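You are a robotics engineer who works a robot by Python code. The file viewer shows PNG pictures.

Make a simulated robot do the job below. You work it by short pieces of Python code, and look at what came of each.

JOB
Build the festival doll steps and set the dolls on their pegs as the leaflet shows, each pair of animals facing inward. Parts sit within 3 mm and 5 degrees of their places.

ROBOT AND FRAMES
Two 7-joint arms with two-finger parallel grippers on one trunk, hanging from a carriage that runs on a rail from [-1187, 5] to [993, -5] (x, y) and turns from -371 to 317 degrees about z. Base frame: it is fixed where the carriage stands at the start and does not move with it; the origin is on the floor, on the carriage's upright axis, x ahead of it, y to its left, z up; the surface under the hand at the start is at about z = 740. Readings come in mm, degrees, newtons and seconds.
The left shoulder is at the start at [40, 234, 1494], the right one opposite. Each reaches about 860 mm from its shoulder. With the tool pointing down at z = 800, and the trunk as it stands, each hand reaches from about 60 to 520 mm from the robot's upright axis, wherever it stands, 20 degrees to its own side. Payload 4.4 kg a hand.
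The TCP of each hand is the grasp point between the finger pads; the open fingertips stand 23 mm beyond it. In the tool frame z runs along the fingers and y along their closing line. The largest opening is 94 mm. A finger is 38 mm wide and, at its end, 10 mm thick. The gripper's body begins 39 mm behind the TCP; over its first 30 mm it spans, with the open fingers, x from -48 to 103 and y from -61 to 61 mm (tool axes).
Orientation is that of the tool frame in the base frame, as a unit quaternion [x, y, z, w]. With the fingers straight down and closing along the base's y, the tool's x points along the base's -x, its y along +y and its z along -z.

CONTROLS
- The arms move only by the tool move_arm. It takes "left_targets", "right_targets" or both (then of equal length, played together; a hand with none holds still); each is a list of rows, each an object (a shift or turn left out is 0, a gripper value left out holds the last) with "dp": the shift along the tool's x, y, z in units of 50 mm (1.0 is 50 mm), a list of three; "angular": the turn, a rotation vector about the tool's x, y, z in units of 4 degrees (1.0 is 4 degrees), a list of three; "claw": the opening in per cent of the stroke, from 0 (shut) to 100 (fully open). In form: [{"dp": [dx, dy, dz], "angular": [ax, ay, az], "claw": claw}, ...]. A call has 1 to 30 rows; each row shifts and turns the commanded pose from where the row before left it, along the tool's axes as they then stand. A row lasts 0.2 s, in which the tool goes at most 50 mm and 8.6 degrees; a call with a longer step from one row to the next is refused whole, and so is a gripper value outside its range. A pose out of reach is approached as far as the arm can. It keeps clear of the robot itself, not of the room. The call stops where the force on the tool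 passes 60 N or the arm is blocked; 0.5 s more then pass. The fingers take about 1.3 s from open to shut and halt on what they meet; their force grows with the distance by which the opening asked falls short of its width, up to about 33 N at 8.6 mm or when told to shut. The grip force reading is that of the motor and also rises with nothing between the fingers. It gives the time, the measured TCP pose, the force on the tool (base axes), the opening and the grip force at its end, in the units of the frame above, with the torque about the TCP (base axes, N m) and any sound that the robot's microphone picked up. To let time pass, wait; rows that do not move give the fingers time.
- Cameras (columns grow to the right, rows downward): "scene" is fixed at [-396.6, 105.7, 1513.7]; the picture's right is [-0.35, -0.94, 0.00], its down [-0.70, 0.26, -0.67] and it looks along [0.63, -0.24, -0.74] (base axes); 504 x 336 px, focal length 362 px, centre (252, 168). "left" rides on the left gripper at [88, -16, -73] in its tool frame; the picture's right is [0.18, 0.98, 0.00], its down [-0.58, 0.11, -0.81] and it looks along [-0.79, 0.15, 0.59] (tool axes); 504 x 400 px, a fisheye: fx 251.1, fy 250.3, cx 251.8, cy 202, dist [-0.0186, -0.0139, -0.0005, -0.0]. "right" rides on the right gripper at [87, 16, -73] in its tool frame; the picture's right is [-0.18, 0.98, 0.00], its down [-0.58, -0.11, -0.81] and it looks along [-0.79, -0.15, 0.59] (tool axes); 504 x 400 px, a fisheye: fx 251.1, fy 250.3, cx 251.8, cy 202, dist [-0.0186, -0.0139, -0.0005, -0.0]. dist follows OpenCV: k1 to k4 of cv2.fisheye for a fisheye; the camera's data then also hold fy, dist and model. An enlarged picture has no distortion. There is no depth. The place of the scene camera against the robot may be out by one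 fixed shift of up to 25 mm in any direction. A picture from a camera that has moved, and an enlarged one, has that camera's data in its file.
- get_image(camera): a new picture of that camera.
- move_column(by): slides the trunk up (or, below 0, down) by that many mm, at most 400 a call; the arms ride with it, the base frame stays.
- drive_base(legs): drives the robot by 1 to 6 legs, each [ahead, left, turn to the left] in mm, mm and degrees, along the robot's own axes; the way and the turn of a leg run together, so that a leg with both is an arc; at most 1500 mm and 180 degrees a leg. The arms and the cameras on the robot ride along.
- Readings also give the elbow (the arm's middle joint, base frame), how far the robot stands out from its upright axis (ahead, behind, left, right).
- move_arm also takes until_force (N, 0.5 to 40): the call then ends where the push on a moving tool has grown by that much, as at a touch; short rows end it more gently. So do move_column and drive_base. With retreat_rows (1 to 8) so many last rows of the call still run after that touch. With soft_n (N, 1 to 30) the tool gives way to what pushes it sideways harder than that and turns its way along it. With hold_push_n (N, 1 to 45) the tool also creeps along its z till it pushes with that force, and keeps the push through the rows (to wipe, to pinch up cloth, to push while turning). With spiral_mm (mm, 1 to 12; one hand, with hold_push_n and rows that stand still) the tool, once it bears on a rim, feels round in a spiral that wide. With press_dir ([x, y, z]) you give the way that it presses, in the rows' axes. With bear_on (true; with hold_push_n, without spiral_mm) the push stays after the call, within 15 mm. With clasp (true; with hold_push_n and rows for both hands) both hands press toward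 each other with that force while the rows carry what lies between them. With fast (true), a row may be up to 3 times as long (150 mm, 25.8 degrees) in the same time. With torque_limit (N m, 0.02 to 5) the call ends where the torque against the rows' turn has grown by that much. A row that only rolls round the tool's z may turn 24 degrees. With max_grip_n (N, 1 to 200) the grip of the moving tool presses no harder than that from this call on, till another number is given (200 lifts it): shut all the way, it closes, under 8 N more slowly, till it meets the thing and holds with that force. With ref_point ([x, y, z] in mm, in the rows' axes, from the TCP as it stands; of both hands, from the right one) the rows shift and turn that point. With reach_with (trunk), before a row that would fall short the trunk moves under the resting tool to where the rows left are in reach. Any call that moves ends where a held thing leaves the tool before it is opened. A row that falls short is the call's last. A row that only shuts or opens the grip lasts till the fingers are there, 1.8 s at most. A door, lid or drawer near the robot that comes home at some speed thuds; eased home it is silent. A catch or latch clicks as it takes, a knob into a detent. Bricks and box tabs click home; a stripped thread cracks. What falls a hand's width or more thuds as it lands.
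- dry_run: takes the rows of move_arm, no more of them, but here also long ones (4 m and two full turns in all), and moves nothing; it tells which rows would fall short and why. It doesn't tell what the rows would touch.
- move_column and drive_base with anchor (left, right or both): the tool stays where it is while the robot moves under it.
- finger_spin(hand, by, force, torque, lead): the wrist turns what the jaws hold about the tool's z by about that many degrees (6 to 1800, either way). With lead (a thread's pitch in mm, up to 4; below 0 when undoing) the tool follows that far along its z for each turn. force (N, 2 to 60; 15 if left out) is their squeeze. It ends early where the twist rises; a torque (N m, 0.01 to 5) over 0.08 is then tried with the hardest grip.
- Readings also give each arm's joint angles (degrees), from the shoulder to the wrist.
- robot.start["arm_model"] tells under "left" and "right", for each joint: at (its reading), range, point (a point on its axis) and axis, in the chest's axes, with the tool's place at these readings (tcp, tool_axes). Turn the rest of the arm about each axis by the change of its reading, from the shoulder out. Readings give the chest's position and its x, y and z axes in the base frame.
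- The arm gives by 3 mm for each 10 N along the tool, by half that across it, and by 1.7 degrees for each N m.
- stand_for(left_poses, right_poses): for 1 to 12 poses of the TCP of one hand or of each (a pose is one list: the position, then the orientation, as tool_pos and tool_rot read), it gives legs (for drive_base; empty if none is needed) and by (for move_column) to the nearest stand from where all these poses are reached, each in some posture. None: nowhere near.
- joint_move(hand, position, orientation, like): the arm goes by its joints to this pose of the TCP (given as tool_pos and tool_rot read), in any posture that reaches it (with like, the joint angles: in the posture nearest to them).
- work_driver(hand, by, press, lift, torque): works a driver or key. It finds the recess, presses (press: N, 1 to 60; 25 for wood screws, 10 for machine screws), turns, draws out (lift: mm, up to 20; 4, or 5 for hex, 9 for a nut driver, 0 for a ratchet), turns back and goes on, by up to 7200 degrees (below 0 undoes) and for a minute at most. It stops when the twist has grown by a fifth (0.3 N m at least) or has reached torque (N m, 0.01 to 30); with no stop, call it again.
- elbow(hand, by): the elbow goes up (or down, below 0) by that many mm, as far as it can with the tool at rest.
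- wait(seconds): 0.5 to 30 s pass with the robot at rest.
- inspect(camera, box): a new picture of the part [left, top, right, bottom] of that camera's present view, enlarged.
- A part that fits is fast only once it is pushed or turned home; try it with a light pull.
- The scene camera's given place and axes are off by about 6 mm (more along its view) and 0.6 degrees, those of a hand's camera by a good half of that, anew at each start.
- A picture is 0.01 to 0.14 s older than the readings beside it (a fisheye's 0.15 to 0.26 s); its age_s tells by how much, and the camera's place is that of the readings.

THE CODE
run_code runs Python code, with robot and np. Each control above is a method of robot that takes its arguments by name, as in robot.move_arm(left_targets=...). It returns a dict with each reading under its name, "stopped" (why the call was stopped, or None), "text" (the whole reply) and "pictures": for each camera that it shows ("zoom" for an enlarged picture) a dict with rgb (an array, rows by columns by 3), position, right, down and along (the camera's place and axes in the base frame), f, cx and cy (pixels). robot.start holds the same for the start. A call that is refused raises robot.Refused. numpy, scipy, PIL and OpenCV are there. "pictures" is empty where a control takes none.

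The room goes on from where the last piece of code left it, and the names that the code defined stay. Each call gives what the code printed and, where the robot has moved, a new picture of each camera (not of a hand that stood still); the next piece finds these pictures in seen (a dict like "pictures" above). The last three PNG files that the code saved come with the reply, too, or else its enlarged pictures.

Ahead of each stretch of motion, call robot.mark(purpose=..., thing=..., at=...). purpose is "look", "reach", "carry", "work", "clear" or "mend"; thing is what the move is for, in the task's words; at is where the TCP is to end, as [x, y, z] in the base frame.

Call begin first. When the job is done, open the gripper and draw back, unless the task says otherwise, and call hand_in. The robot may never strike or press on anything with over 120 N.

Request:
begin()

```text
The code runs in /workdir/runs/start0.
clock: 0.0
left_tool_pos: [449.4, -14.1, 980.6]
left_tool_rot: [0.0, 1.0, 0.0, 0.0]
left_wrist_force: [-0.3, 0.7, -0.2]
left_ft_torque: [-0.01, -0.01, 0.02]
left_finger_gap: 93.8
left_finger_force: 0.1
left_joint angles: [18.6, -6.2, -35.6, 75.2, 5.9, -93.8, 36.0]
left_elbow: [181.0, 174.4, 1152.2]
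right_tool_pos: [346.8, -405.9, 1066.5]
right_tool_rot: [0.0, 1.0, -0.001, 0.001]
right_wrist_force: [0.2, -0.6, 0.2]
right_ft_torque: [-0.03, 0.0, 0.02]
right_finger_gap: 93.8
right_finger_force: 0.1
right_joint angles: [2.5, 63.9, -30.6, 113.0, 54.4, -77.6, 34.7]
right_elbow: [76.5, -564.1, 1317.9]
trunk travel left (down, up): [-631.0, 139.0]
robot x, y, heading: [-0.4, 1.3, -0.0]
stands out: [502.0, 94.0, 298.0, 646.0]
chest position: [0.8, 0.4, 1495.4]
chest axes: [[1.0, 0.0, 0.0], [0.0, 1.0, 0.0], [0.0, 0.0, 1.0]]
at 0 s; pictures: scene, right, left
```

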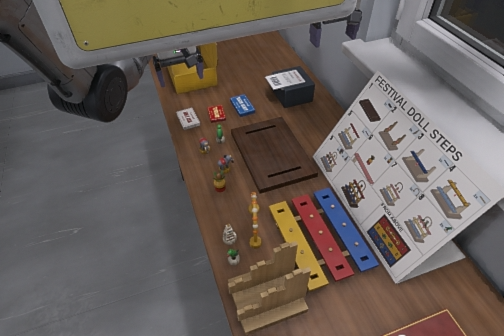

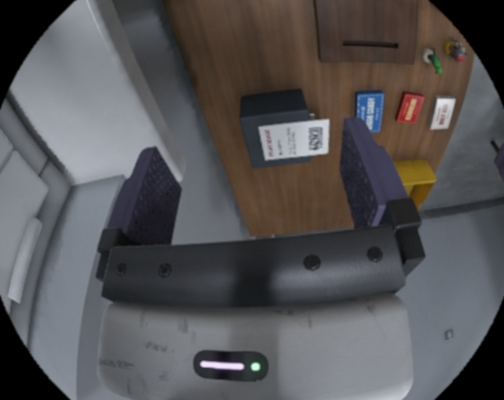

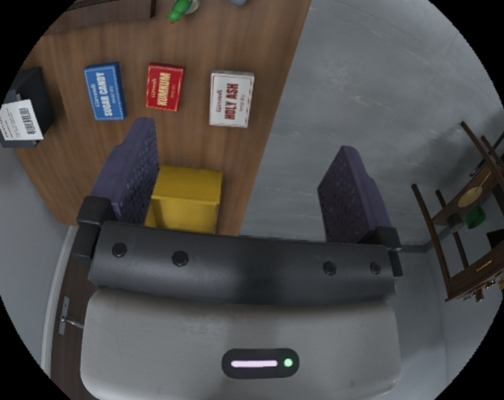

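```python
print(robot.start.keys())
print(robot.start['arm_model'])
for k,v in robot.start['pictures'].items():
    print(k,{a:b for a,b in v.items() if a!='rgb'})
r=robot.inspect(camera='scene',box=[310,60,504,290])
print(r['text'])
r=robot.inspect(camera='scene',box=[170,100,400,336])
print(r['text'])
print({a:b for a,b in r['pictures']['zoom'].items() if a!='rgb'}, r['pictures']['zoom']['rgb'].shape)
```

```text
dict_keys(['stopped', 'text', 'clock', 'left_tool_pos', 'left_tool_rot', 'left_wrist_force', 'left_ft_torque', 'left_finger_gap', 'left_finger_force', 'left_joint angles', 'left_elbow', 'right_tool_pos', 'right_tool_rot', 'right_wrist_force', 'right_ft_torque', 'right_finger_gap', 'right_finger_force', 'right_joint angles', 'right_elbow', 'trunk travel left (down, up)', 'robot x, y, heading', 'stands out', 'chest position', 'chest axes', 'pictures', 'arm_model'])
{'left': {'at': [18.62, -6.18, -35.6, 75.16, 5.92, -93.84, 36.04], 'range': [[-66.0, 170.0], [-23.0, 147.0], [-147.0, 147.0], [2.0, 144.0], [-164.0, 164.0], [-115.0, 115.0], [-172.0, 172.0]], 'point': [[40.0, 161.4, 0.0], [40.0, 234.3, 0.0], [75.7, 222.3, -105.8], [182.4, 175.9, -342.8], [270.0, 116.2, -366.9], [448.6, -13.7, -352.1], [448.6, -13.7, -407.1]], 'axis': [[0.0, -1.0, 0.0], [0.9477, 0.0, 0.3193], [-0.3175, 0.1076, 0.9421], [-0.5796, -0.8084, -0.1029], [-0.8068, 0.587, -0.067], [-0.5883, -0.8086, 0.0], [0.0, 0.0, 1.0]], 'slides': [False, False, False, False, False, False, False], 'tcp': [448.6, -13.7, -514.1], 'tool_axes': [[-1.0, 0.0, 0.0], [0.0, 1.0, 0.0], [0.0, 0.0, -1.0]]}, 'right': {'at': [2.49, 63.93, -30.65, 113.0, 54.36, -77.6, 34.73], 'range': [[-66.0, 170.0], [-23.0, 147.0], [-147.0, 147.0], [2.0, 144.0], [-164.0, 164.0], [-115.0, 115.0], [-172.0, 172.0]], 'point': [[40.0, -161.4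, 0.0], [40.0, -234.4, 0.0], [42.1, -335.3, -49.3], [74.7, -563.7, -177.5], [169.5, -528.8, -217.7], [347.0, -405.5, -265.3], [347.0, -405.6, -320.3]], 'axis': [[0.0, -1.0, 0.0], [-0.9991, 0.0, -0.0435], [0.0191, -0.8983, -0.439], [0.4757, -0.3781, 0.7942], [0.802, 0.5572, -0.2152], [0.5707, -0.8212, 0.001], [0.0002, -0.0011, -1.0]], 'slides': [False, False, False, False, False, False, False], 'tcp': [347.0, -405.7, -427.3], 'tool_axes': [[-1.0, -0.0012, -0.0002], [-0.0012, 1.0, -0.0011], [0.0002, -0.0011, -1.0]]}}
scene {'position': array([-396.6,  105.7, 1513.7]), 'right': array([-0.3518, -0.9361,  0.    ]), 'down': array([-0.696 ,  0.2616, -0.6687]), 'along': array([ 0.626 , -0.2353, -0.7435]), 'f': 361.8, 'cx': 252.0, 'cy': 168.0, 'age_s': 0.095}
right {'position': array([ 259.9, -388.5, 1139.8]), 'right': array([ 0.1822,  0.9832, -0.0015]), 'down': array([ 0.5813, -0.1065,  0.8067]), 'along': array([ 0.793 , -0.1479, -0.5909]), 'f': 251.1, 'cx': 251.8, 'cy': 202.0, 'fy': 250.3, 'dist': array([-0.0186, -0.0139, -0.0005, -0.    ]), 'model': 'fisheye', 'age_s': 0.206}
left {'position': array([ 361. ,  -28.9, 1052.3]), 'right': array([-1.858e-01,  9.826e-01,  8.000e-04]), 'down': array([0.5815, 0.1093, 0.8062]), 'along': array([ 0.792 ,  0.1502, -0.5917]), 'f': 251.1, 'cx': 251.8, 'cy': 202.0, 'fy': 250.3, 'dist': array([-0.0186, -0.0139, -0.0005, -0.    ]), 'model': 'fisheye', 'age_s': 0.175}
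1.46 times; it has an f, cx and cy of its own
1.42 times; it has an f, cx and cy of its own
{'position': array([-396.6,  105.7, 1513.7]), 'right': array([-0.3518, -0.9361,  0.    ]), 'down': array([-0.696 ,  0.2616, -0.6687]), 'along': array([ 0.626 , -0.2353, -0.7435]), 'f': 515.1, 'cx': 205.0, 'cy': 96.8, 'age_s': 0.095} (336, 504, 3)
at 0 s; pictures: 002_zoom.png, 003_zoom.png
```

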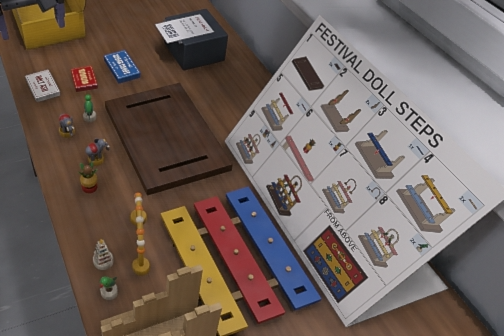

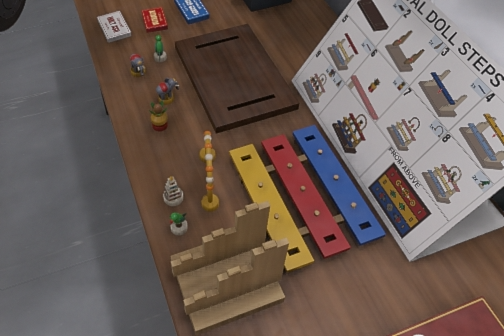

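```python
import cv2, time
from PIL import Image
def save(name,a): Image.fromarray(np.clip(a,0,255).astype(np.uint8)).save(name)
def mosaic(x0,y0,x1,y1,S=6):
    M=np.zeros((336*S,504*S,3),np.float32); Wt=np.zeros((336*S,504*S),np.float32)
    w,h=504//S,336//S
    for y in range(y0,y1,h):
        for x in range(x0,x1,w):
            xx=min(x,504-w); yy=min(y,336-h)
            z=robot.inspect(camera='scene',box=[xx,yy,xx+w,yy+h])['pictures']['zoom']
            s=361.8*S/z['f']
            A=np.array([[s,0,252*S-s*z['cx']],[0,s,168*S-s*z['cy']]])
            M+=cv2.warpAffine(z['rgb'].astype(np.float32),A,(504*S,336*S))
            Wt+=cv2.warpAffine(np.ones((336,504),np.float32),A,(504*S,336*S))
    print(z['f'],z['cx'],z['cy'],xx,yy)
    return M/np.maximum(Wt,1e-3)[...,None]
t=time.time()
M0=mosaic(168,56,504,336)
print(time.time()-t)
save('m_leaf.png',M0[56*6:290*6,305*6:504*6])
save('m_parts.png',M0[180*6:336*6,200*6:390*6])
save('m_parts2.png',M0[100*6:210*6,180*6:330*6])
```

```text
2170.8 -1008.0 -672.0 420 280
12.999798059463501
at 0 s; pictures: m_leaf.png, m_parts.png, m_parts2.png
```

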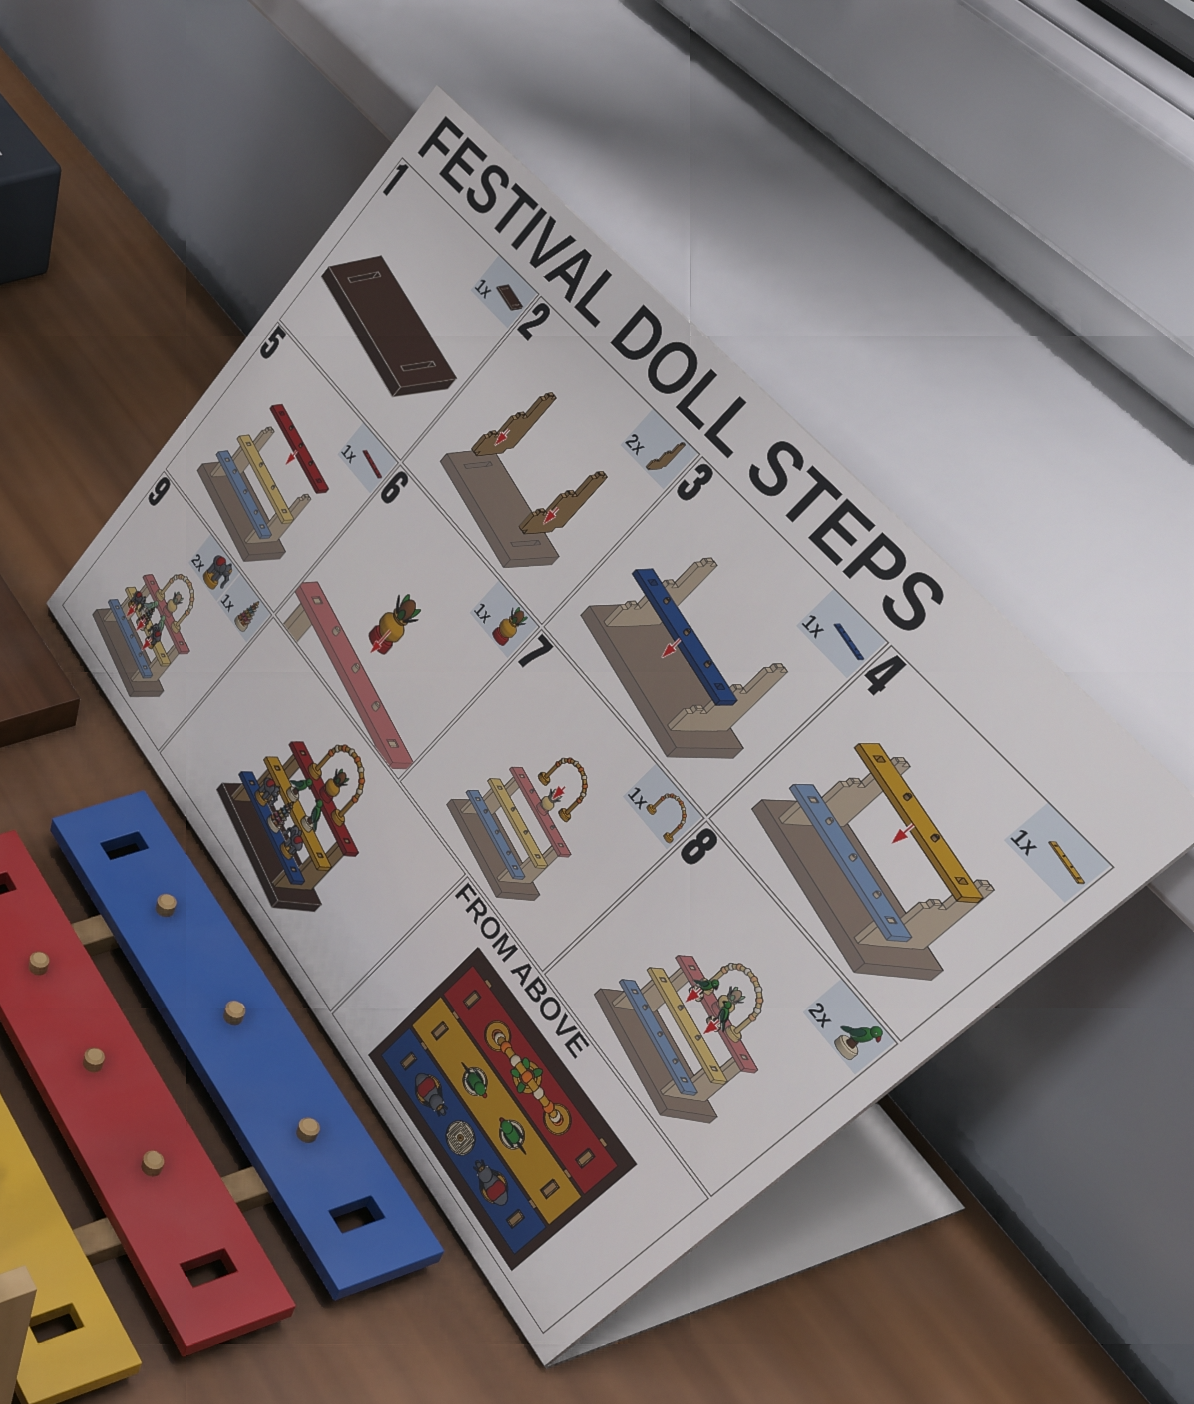

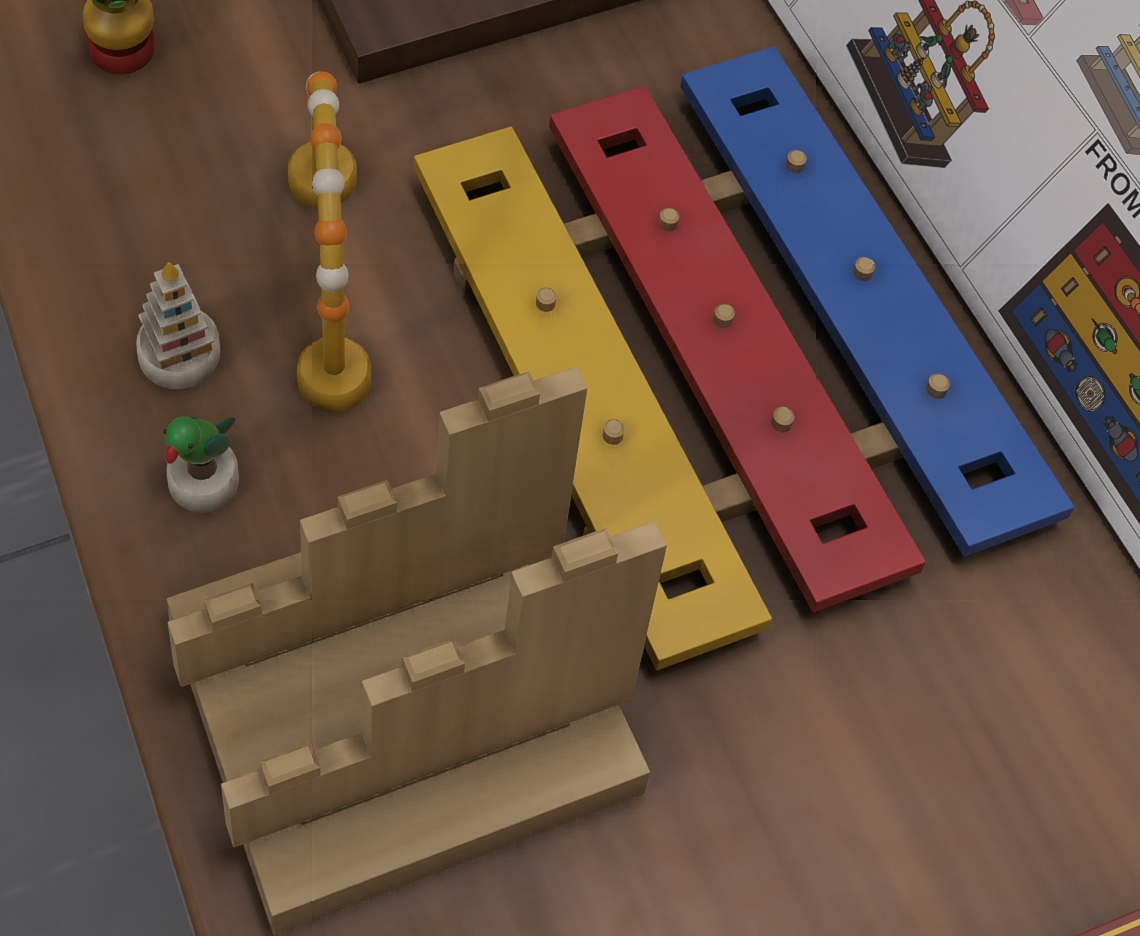

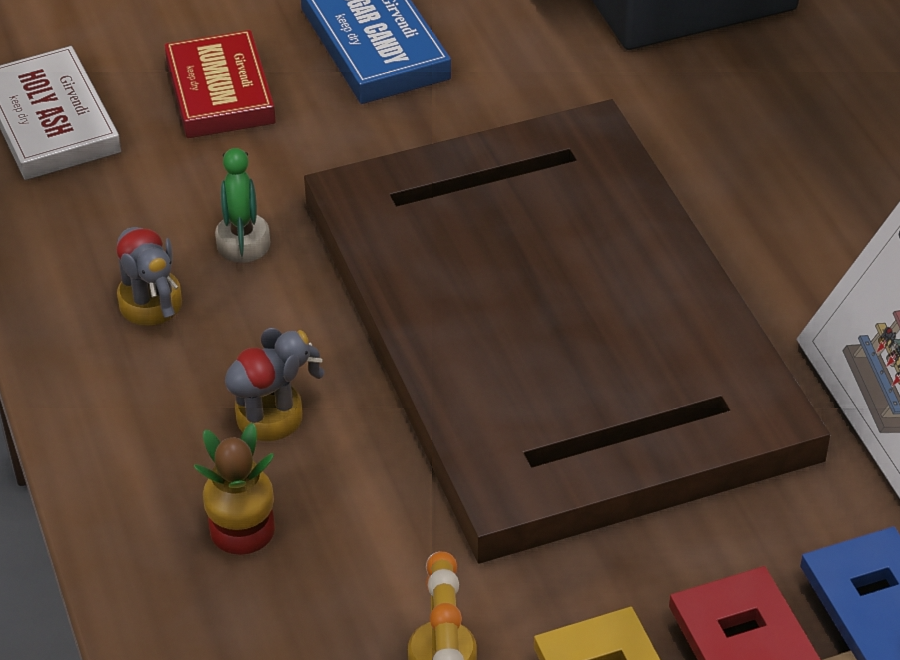

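```python
src=np.float32([[402,158],[1113,867],[543,1332],[63,605]])+np.float32([305*6,56*6])
dst=np.float32([[0,0],[2400,0],[2400,1600],[0,1600]])
H=cv2.getPerspectiveTransform(src,dst)
L=cv2.warpPerspective(M0,H,(2400,1600),flags=cv2.INTER_CUBIC)*1.25
save('l1.png',L[:1066,:1200]); save('l2.png',L[:1066,1200:]); save('l3.png',L[1066:,:])
```

```text
at 0 s; pictures: l1.png, l2.png
```

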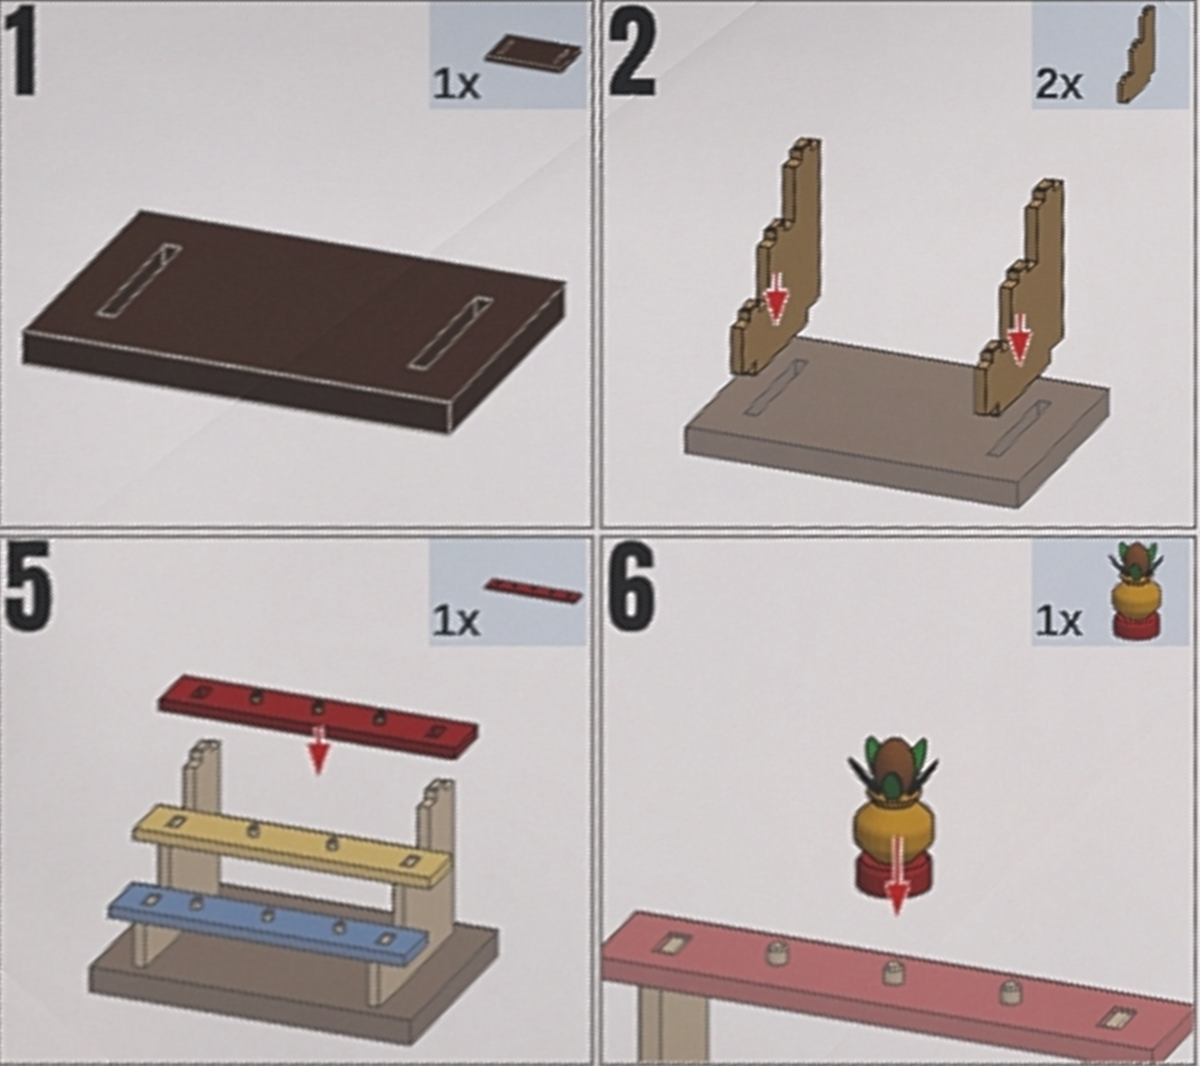

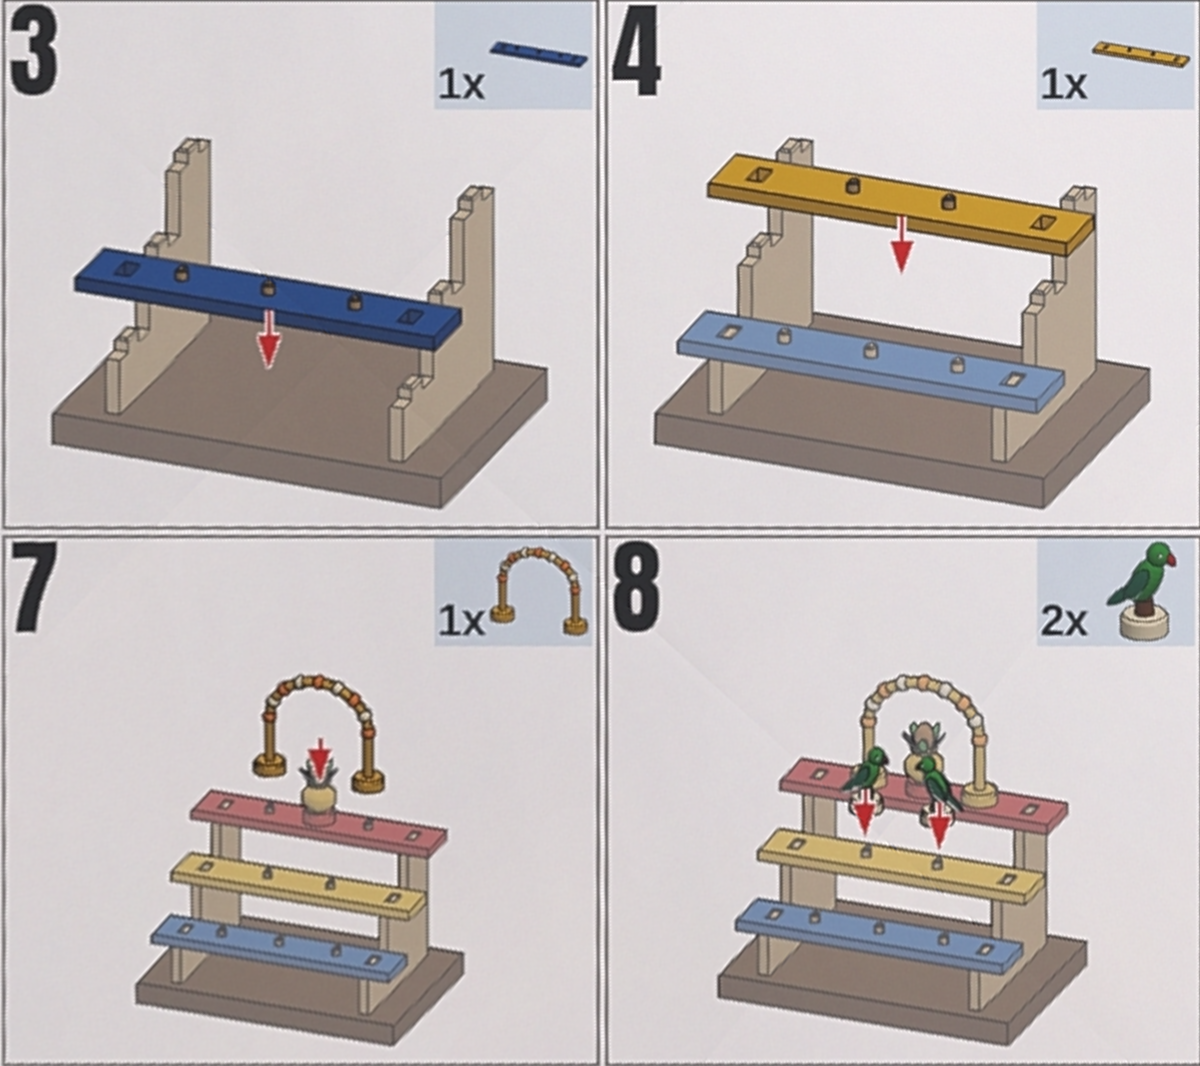

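```python
L2=cv2.warpPerspective(M0,np.diag([1.5,1.5,1])@H,(3600,2400),flags=cv2.INTER_CUBIC)*1.35
save('l1.png',L2[1600:,:900]); save('l2.png',L2[1600:,1000:2200]); save('l3.png',L2[1600:,2300:3600])
```

```text
at 0 s; pictures: l1.png, l2.png, l3.png
```

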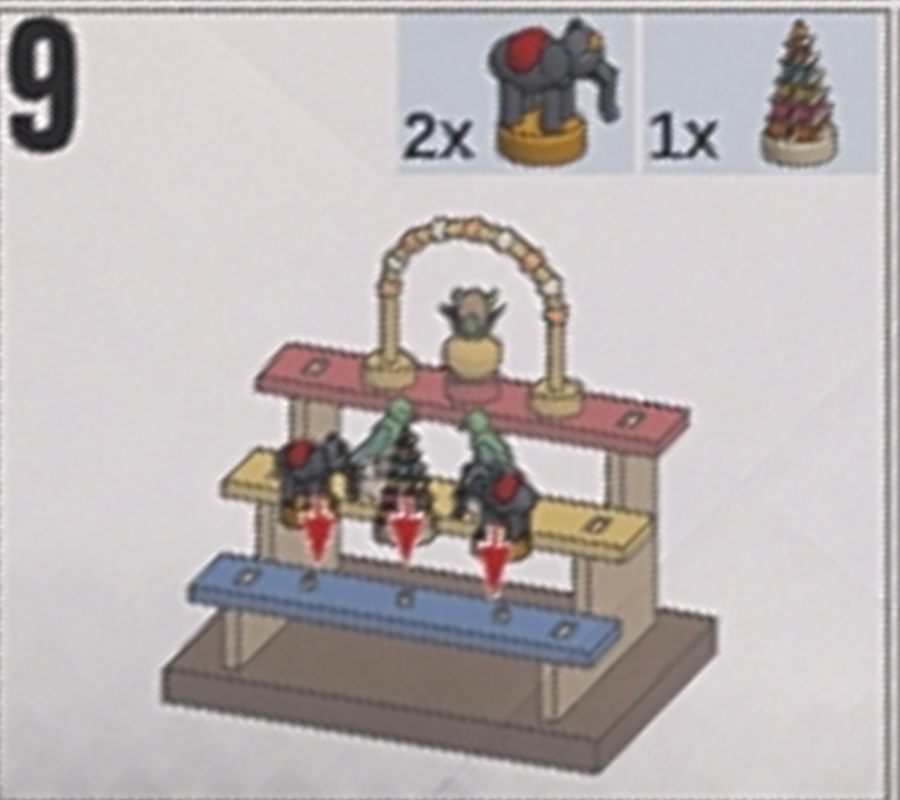

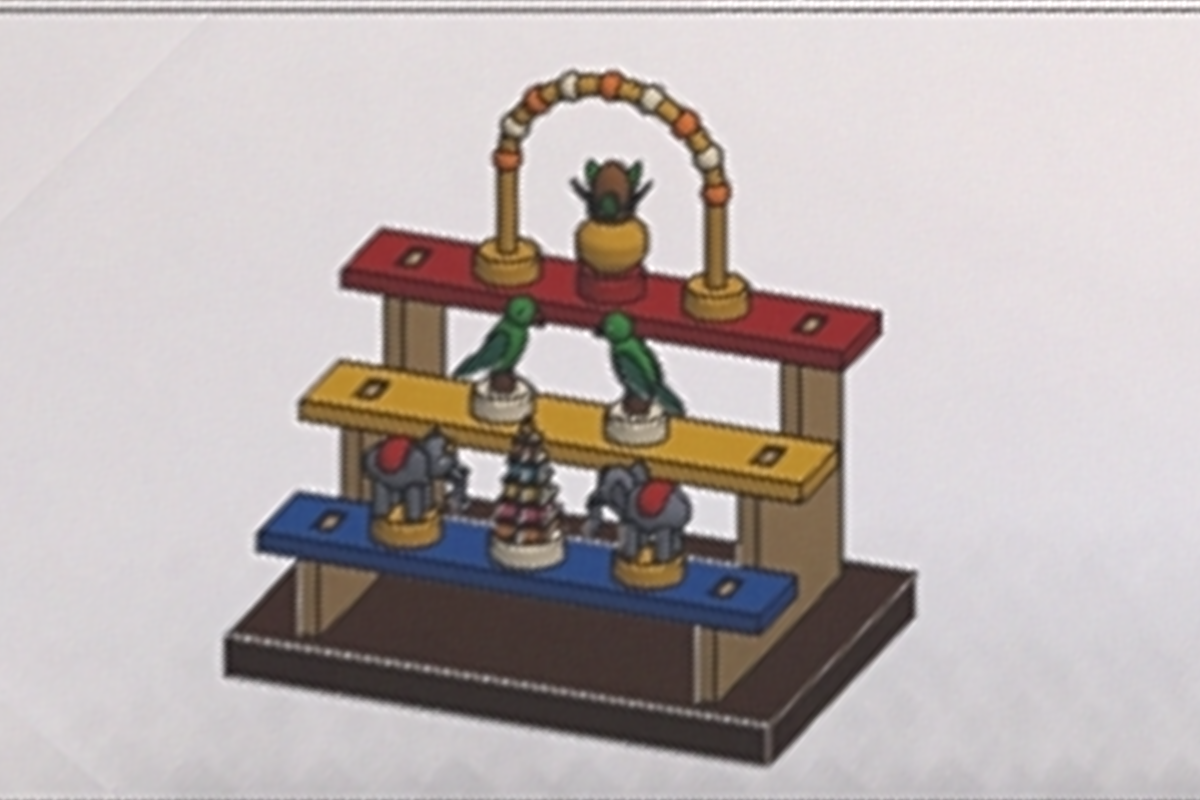

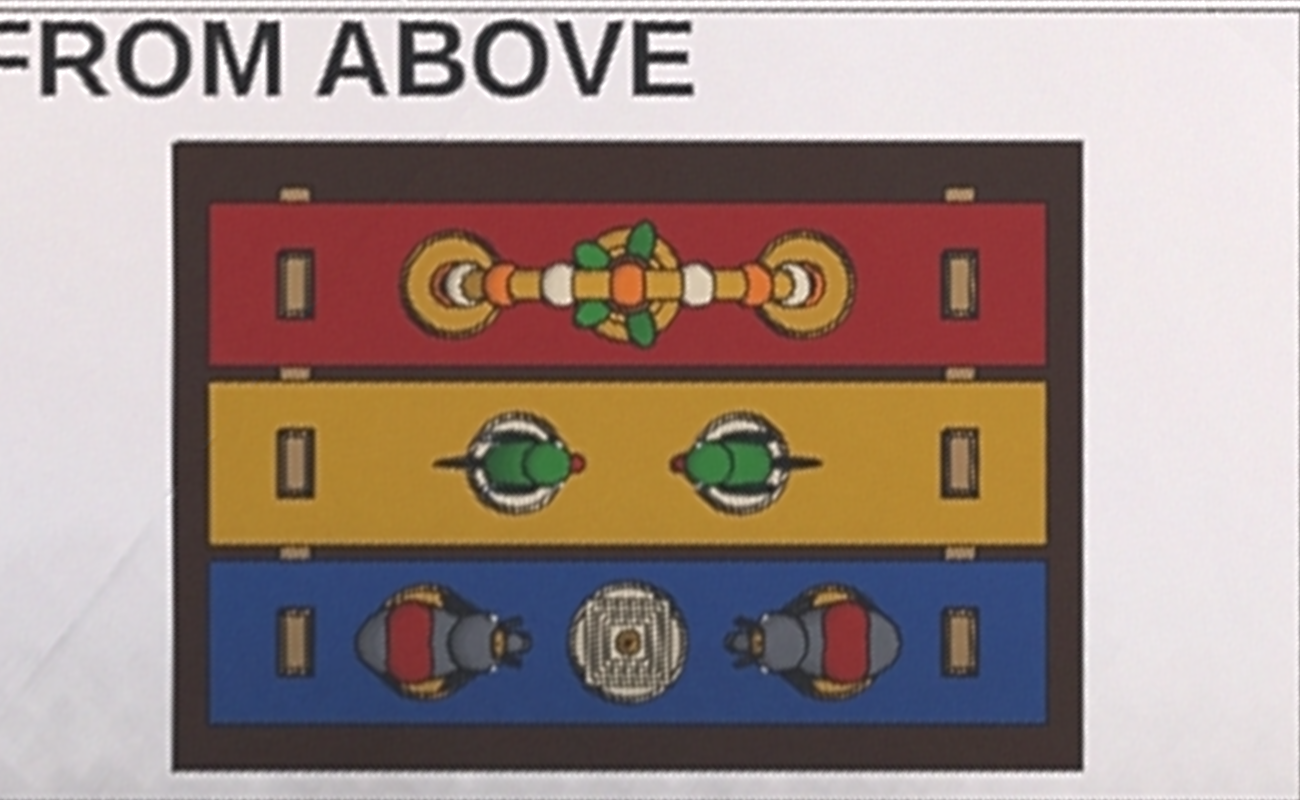

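```python
from scipy.spatial.transform import Rotation as Rot
np.set_printoptions(precision=2,suppress=True,linewidth=150)
sc=robot.start['pictures']['scene']
def sray(u,v):
    d=sc['right']*(u/6-252)/361.8+sc['down']*(v/6-168)/361.8+sc['along']
    return sc['position'],d/np.linalg.norm(d)
def onz(ray,z):
    p,d=ray; return p+d*(z-p[2])/d[2]
def A(u,v,z): return onz(sray(u+1200,v+1080),z)
def B(u,v,z): return onz(sray(u+1080,v+600),z)
print('base top',[B(*p,760) for p in [(305,177),(612,99),(829,436),(478,538)]])
print('base bot',[B(*p,740) for p in [(826,460),(479,562)]])
print('slots',[B(*p,760) for p in [(390,194),(570,149),(577,160),(396,207),(524,452),(723,396),(730,409),(531,467)]])
print('dolls',[B(*p,752) for p in [(243,235),(150,292),(269,405),(241,520)]])
print('dolls2',[A(*p,752) for p in [(178,345),(203,470),(322,170),(334,368)]])
print('yellow',[A(*p,760) for p in [(414,157),(512,127),(772,620),(659,660)]])
print('red',[A(*p,760) for p in [(550,115),(645,87),(925,563),(816,601)]])
print('blue',[A(*p,760) for p in [(682,75),(775,47),(1074,509),(968,546)]])
print('rack',[A(*p,740) for p in [(276,930),(645,795)]])
print('leaf',[onz(sray(u+305*6,v+56*6),740) for u,v in [(48,608),(546,1366),(964,1209)]])
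for cam,box in (('right',[300,0,504,160]),('left',[60,0,280,160])):
    z=robot.inspect(camera=cam,box=box)
    print(z['text'],{a:b for a,b in z['pictures']['zoom'].items() if a!='rgb'})
```

```text
base top [array([ 411.25, -127.89,  760.  ]), array([ 412.42, -301.38,  760.  ]), array([ 157.24, -298.27,  760.  ]), array([ 158.29, -124.65,  760.  ])]
base bot [array([ 159.06, -300.68,  740.  ]), array([ 160.01, -126.14,  740.  ])]
slots [array([ 383.62, -164.57,  760.  ]), array([ 383.17, -264.52,  760.  ]), array([ 373.94, -264.55,  760.  ]), array([ 373.35, -164.12,  760.  ]), array([ 197.74, -162.78,  760.  ]), array([ 197.03, -263.34,  760.  ]), array([ 188.46, -262.82,  760.  ]), array([ 188.25, -162.35,  760.  ])]
dolls [array([389.26, -87.04, 752.  ]), array([366.31, -31.7 , 752.  ]), array([273.6 , -63.93, 752.  ]), array([211.43, -30.82, 752.  ])]
dolls2 [array([ 52.42,  -5.47, 752.  ]), array([ -3.49,   2.81, 752.  ]), array([112.53, -90.25, 752.  ]), array([ 20.51, -60.47, 752.  ])]
yellow [array([  99.71, -127.33,  760.  ]), array([  99.55, -172.97,  760.  ]), array([-136.94, -170.26,  760.  ]), array([-135.97, -125.1 ,  760.  ])]
red [array([  99.66, -191.03,  760.  ]), array([  98.96, -236.43,  760.  ]), array([-137.32, -233.88,  760.  ]), array([-136.17, -188.81,  760.  ])]
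blue [array([  99.23, -254.66,  760.  ]), array([  98.82, -300.65,  760.  ]), array([-138.23, -297.82,  760.  ]), array([-137.09, -252.4 ,  760.  ])]
rack [array([-168.22,   32.88,  740.  ]), array([-171.47, -104.39,  740.  ])]
leaf [array([ 231.1 , -322.78,  740.  ]), array([-183.66, -318.01,  740.  ]), array([-187.14, -510.09,  740.  ])]
1.02 times; it has an f, cx and cy of its own {'position': array([ 259.9, -388.5, 1139.8]), 'right': array([ 0.18,  0.98, -0.  ]), 'down': array([ 0.58, -0.11,  0.81]), 'along': array([ 0.79, -0.15, -0.59]), 'f': 255.5, 'cx': -44.0, 'cy': 547.7, 'age_s': 0.206}
0.87 times; it has an f, cx and cy of its own {'position': array([ 361. ,  -28.9, 1052.3]), 'right': array([-0.19,  0.98,  0.  ]), 'down': array([0.58, 0.11, 0.81]), 'along': array([ 0.79,  0.15, -0.59]), 'f': 219.6, 'cx': 470.6, 'cy': 470.6, 'age_s': 0.175}
at 0 s; pictures: 024_zoom.png, 025_zoom.png
```

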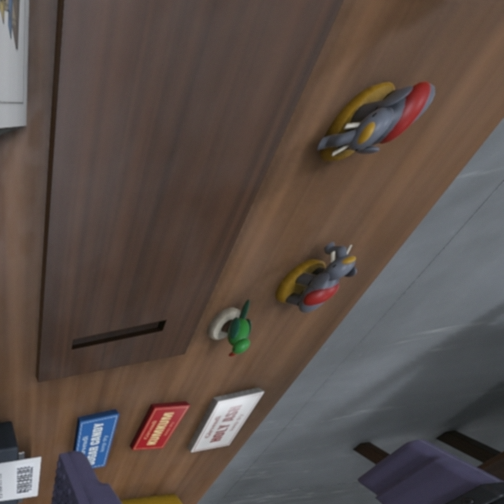

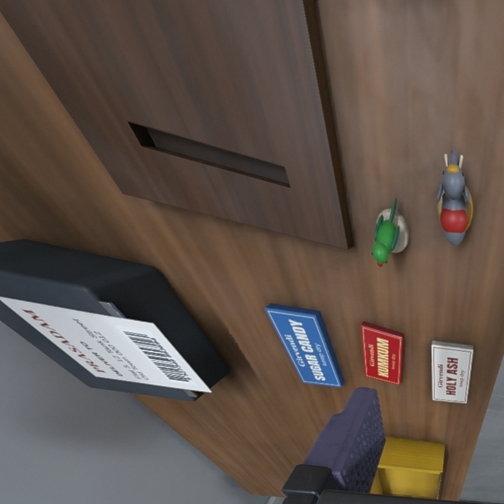

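```python
z1=robot.inspect(camera='scene',box=[140,35,224,91])['pictures']['zoom']
z2=robot.inspect(camera='scene',box=[295,0,379,56])['pictures']['zoom']
save('g.png',cv2.resize(np.hstack([z1['rgb'],z2['rgb']]),None,fx=1.5,fy=1.5,interpolation=cv2.INTER_CUBIC)*1.5)
def Rdown(camdir):
    # tool pointing down, tool +x (camera side) toward heading camdir (deg)
    a=np.radians(camdir); x=np.array([np.cos(a),np.sin(a),0]); z=np.array([0,0,-1.]); return np.column_stack([x,np.cross(z,x),z])
def P7(p,R): return [float(v) for v in p]+[float(v) for v in Rot.from_matrix(R).as_quat()]
for cd in (90,-90):
    for p in ([-85,-80,850],[-140,-80,850],[-140,-80,950],[193,-260,850],[378,-260,850],[-20,-276,770],[-20,-150,770],[285,-164,800],[285,-264,920]):
        s=robot.stand_for(right_poses=[P7(p,Rdown(cd))])
        print(cd,p,s['text'].replace('\n',' | '))
```

```text
90 [-85, -80, 850] legs: [] | by: 0.0
90 [-140, -80, 850] legs: [] | by: 0.0
90 [-140, -80, 950] legs: [] | by: 0.0
90 [193, -260, 850] legs: [] | by: 0.0
90 [378, -260, 850] legs: [] | by: -100.0
90 [-20, -276, 770] legs: [] | by: 0.0
90 [-20, -150, 770] legs: [] | by: -100.0
90 [285, -164, 800] legs: [] | by: -100.0
90 [285, -264, 920] legs: [] | by: 0.0
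-90 [-85, -80, 850] legs: [] | by: 0.0
-90 [-140, -80, 850] legs: [] | by: 0.0
-90 [-140, -80, 950] legs: [] | by: 0.0
-90 [193, -260, 850] legs: [] | by: 0.0
-90 [378, -260, 850] legs: [] | by: -100.0
-90 [-20, -276, 770] legs: [] | by: 0.0
-90 [-20, -150, 770] legs: [] | by: -100.0
-90 [285, -164, 800] legs: [] | by: -100.0
-90 [285, -264, 920] legs: [] | by: 0.0
at 0 s; pictures: scene, g.png
```

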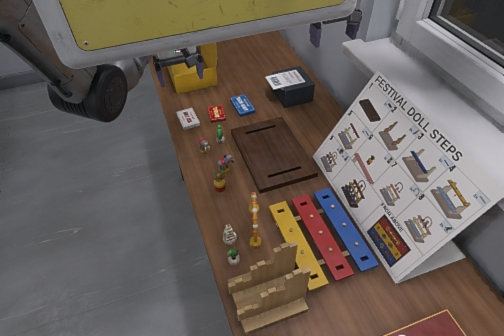

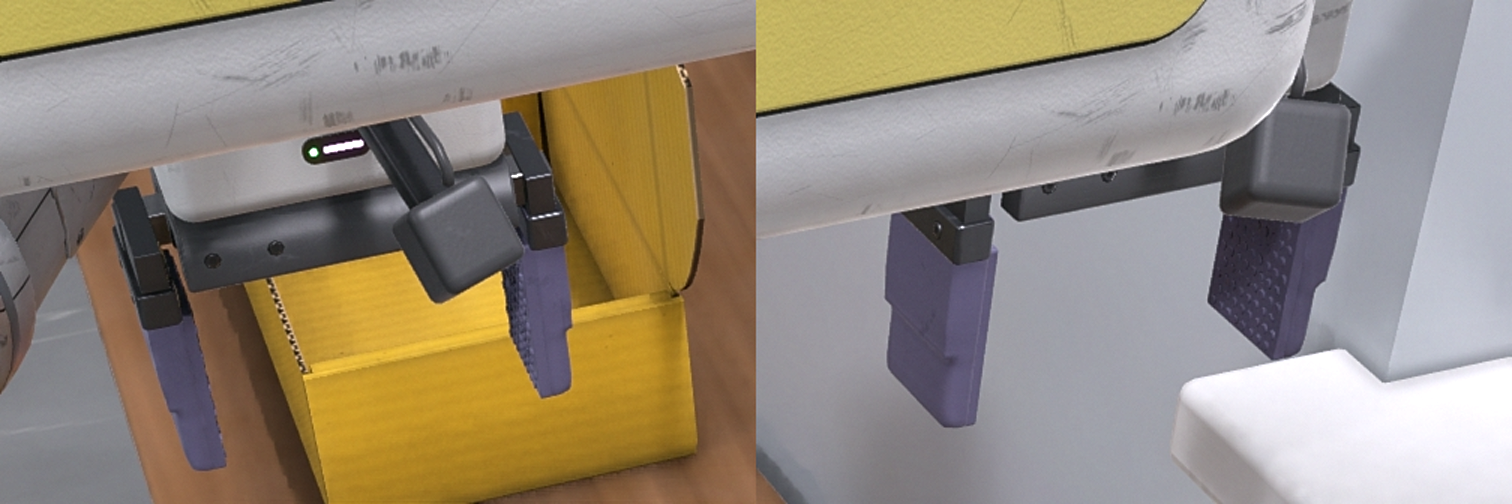

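```python
lib=r'''
import numpy as np, cv2, time, os, glob
from PIL import Image
from scipy.spatial.transform import Rotation as Rot, Slerp
from scipy.optimize import least_squares
from scipy.ndimage import map_coordinates, gaussian_filter
KD=np.array([-0.0186,-0.0139,-0.0005,0.0])
def unit(v):
    v=np.asarray(v,float); return v/np.linalg.norm(v)
class View:
    def __init__(s,img,p,R,f,cx,cy,cam=None):
        s.img=img; s.p=np.array(p,float); s.R=np.array(R,float); s.f=f; s.cx=cx; s.cy=cy; s.cam=cam
        s.p0=s.p.copy(); s.R0=s.R.copy()
    def proj(s,X):
        q=(np.atleast_2d(X)-s.p)@s.R
        return np.column_stack([s.f*q[:,0]/q[:,2]+s.cx,s.f*q[:,1]/q[:,2]+s.cy])
    def ray(s,u,v):
        return s.p,unit(s.R@np.array([(u-s.cx)/s.f,(v-s.cy)/s.f,1]))
    def onz(s,u,v,z):
        p,d=s.ray(u,v); return p+d*(z-p[2])/d[2]
def picR(z):
    M=np.column_stack([z['right'],z['down'],z['along']]); U,_,Vt=np.linalg.svd(M); return U@Vt
def tri(*rays):
    A=np.zeros((3,3)); b=np.zeros(3)
    for p,d in rays:
        M=np.eye(3)-np.outer(d,d); A+=M; b+=M@p
    X=np.linalg.solve(A,b)
    return X,np.array([np.linalg.norm(np.cross(X-p,d)) for p,d in rays])
def campix(cam,q):
    q=np.atleast_2d(q)
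    if cam=='scene': return np.column_stack([361.8*q[:,0]/q[:,2]+252,361.8*q[:,1]/q[:,2]+168])
    r=np.hypot(q[:,0],q[:,1])+1e-12; th=np.arctan2(r,q[:,2]); td=th*(1+KD[0]*th**2+KD[1]*th**4+KD[2]*th**6)
    return np.column_stack([251.1*td*q[:,0]/r+251.8,250.3*td*q[:,1]/r+202])
'''
exec(lib)
CORR={'scene':np.zeros(6),'left':np.zeros(6),'right':np.zeros(6)}
def applycorr(v,c=None):
    c=CORR[v.cam] if c is None else c
    Rc=v.Rc@Rot.from_rotvec(np.radians(c[3:])).as_matrix()
    v.p=v.p0+v.Rc@c[:3]; v.R=Rc@v.Rc.T@v.R0
def look(cam,X,width,W=1000,Hh=800,up=None,step=None):
    """virtual pinhole view aimed at X, width mm across, stitched from enlargements"""
    z=robot.inspect(camera=cam,box=[200,100,300,200])['pictures']['zoom']
    p=np.array(z['position'],float); Rc=picR(z)
    c=CORR[cam]; Rcc=Rc@Rot.from_rotvec(np.radians(c[3:])).as_matrix()
    d=Rc@Rcc.T@(np.array(X,float)-(p+Rc@c[:3])); f=W*np.linalg.norm(d)/width; a=unit(d)
    upv=np.array(up,float) if up is not None else (np.array([0,0,1.]) if cam=='scene' else Rc[:,1])
    rt=unit(np.cross(a,upv)); R=np.column_stack([rt,np.cross(a,rt),a])
    K=np.array([[f,0,(W-1)/2],[0,f,(Hh-1)/2],[0,0,1]])
    uu,vv=np.meshgrid(np.arange(2,W,12),np.arange(2,Hh,12)); uu=uu.ravel(); vv=vv.ravel()
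    q=(Rc.T@R@np.linalg.inv(K)@np.vstack([uu,vv,np.ones(len(uu))])).T
    px=campix(cam,q); ih=336 if cam=='scene' else 400
    if cam=='scene':
        bw=int(np.clip(504*361.8/f,84,504)); bh=int(bw*2/3)
    else:
        bw=bh=int(np.clip(step or 420*251/f,60,130))
    pc=np.column_stack([np.clip(px[:,0],0,503.9),np.clip(px[:,1],0,ih-.1)])
    x0,y0=pc.min(0); x1,y1=pc.max(0)
    nx=max(1,int(np.ceil((x1-x0)/(bw-3)))); ny=max(1,int(np.ceil((y1-y0)/(bh-3))))
    M=np.zeros((Hh,W,3),np.float32); Wt=np.zeros((Hh,W),np.float32); n=0
    for i in range(nx):
        for j in range(ny):
            xx=int(np.clip(x0+(i+.5)*(x1-x0)/nx-bw/2,0,504-bw)); yy=int(np.clip(y0+(j+.5)*(y1-y0)/ny-bh/2,0,ih-bh))
            if not ((pc[:,0]>=xx)&(pc[:,0]<=xx+bw)&(pc[:,1]>=yy)&(pc[:,1]<=yy+bh)).any(): continue
            try: z=robot.inspect(camera=cam,box=[xx,yy,xx+bw,yy+bh])['pictures']['zoom']
            except robot.Refused as e: continue
            n+=1
            Kz=np.array([[z['f'],0,z['cx']-.5],[0,z['f'],z['cy']-.5],[0,0,1]])
            Hm=K@R.T@Rc@np.linalg.inv(Kz); h,w=z['rgb'].shape[:2]
            wy=np.minimum(np.arange(h),np.arange(h)[::-1]); wx=np.minimum(np.arange(w),np.arange(w)[::-1])
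            wt=cv2.warpPerspective((np.outer(wy,wx)/1e4).astype(np.float32)**2,Hm,(W,Hh))
            M+=cv2.warpPerspective(z['rgb'].astype(np.float32),Hm,(W,Hh),flags=cv2.INTER_CUBIC,borderMode=cv2.BORDER_REPLICATE)*wt[...,None]; Wt+=wt
    v=View(np.clip(M/np.maximum(Wt,1e-12)[...,None],0,255),p,R,f,K[0,2],K[1,2],cam); v.Rc=Rc; v.n=n; v.mask=Wt>1e-9
    applycorr(v); return v
_n=[0]
def show(v,segs=None,pts=None,gain=1.3,crop=None,scale=1,gamma=0.85,ret=False):
    im=np.clip(255*(v.img/255)**gamma*gain,0,255).astype(np.uint8)
    ox=oy=0
    if crop is not None: ox,oy=crop[:2]; im=im[crop[1]:crop[3],crop[0]:crop[2]]
    im=np.ascontiguousarray(cv2.resize(im,None,fx=scale,fy=scale,interpolation=cv2.INTER_CUBIC if scale>=1 else cv2.INTER_AREA))
    T=lambda X:(((v.proj(X)-[ox,oy]+.5)*scale-.5)*16).round().clip(-1e6,1e6).astype(np.int32)
    for s in (segs or []): cv2.polylines(im,[T(np.array(s))],False,(0,255,255),1,cv2.LINE_AA,4)
    if pts is not None:
        for q in T(np.array(pts)): cv2.circle(im,tuple(int(a) for a in q),24,(255,0,255),-1,cv2.LINE_AA,4)
    if ret: return im
    _n[0]+=1; save('v%03d.png'%_n[0],im)
def showall(*ims):
    h=max(i.shape[0] for i in ims); _n[0]+=1
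    save('v%03d.png'%_n[0],np.hstack([np.pad(i,((0,h-i.shape[0]),(0,0),(0,0))) for i in ims]))
t=time.time()
R0v=look('right',[330,-170,760],380,1200,900,up=[1,0,0])
L0v=look('left',[400,-150,760],360,1200,700,up=[1,0,0])
S0v=look('scene',[320,-170,760],420,1200,900)
print(time.time()-t,R0v.n,L0v.n,S0v.n)
show(R0v);show(L0v);show(S0v)
print(robot.start['right_tool_rot'],robot.start['right_tool_pos'])
```

```text
15.165454626083374 6 6 4
[0.0, 1.0, -0.001, 0.001] [346.8, -405.9, 1066.5]
at 0 s; pictures: v001.png, v002.png, v003.png
```

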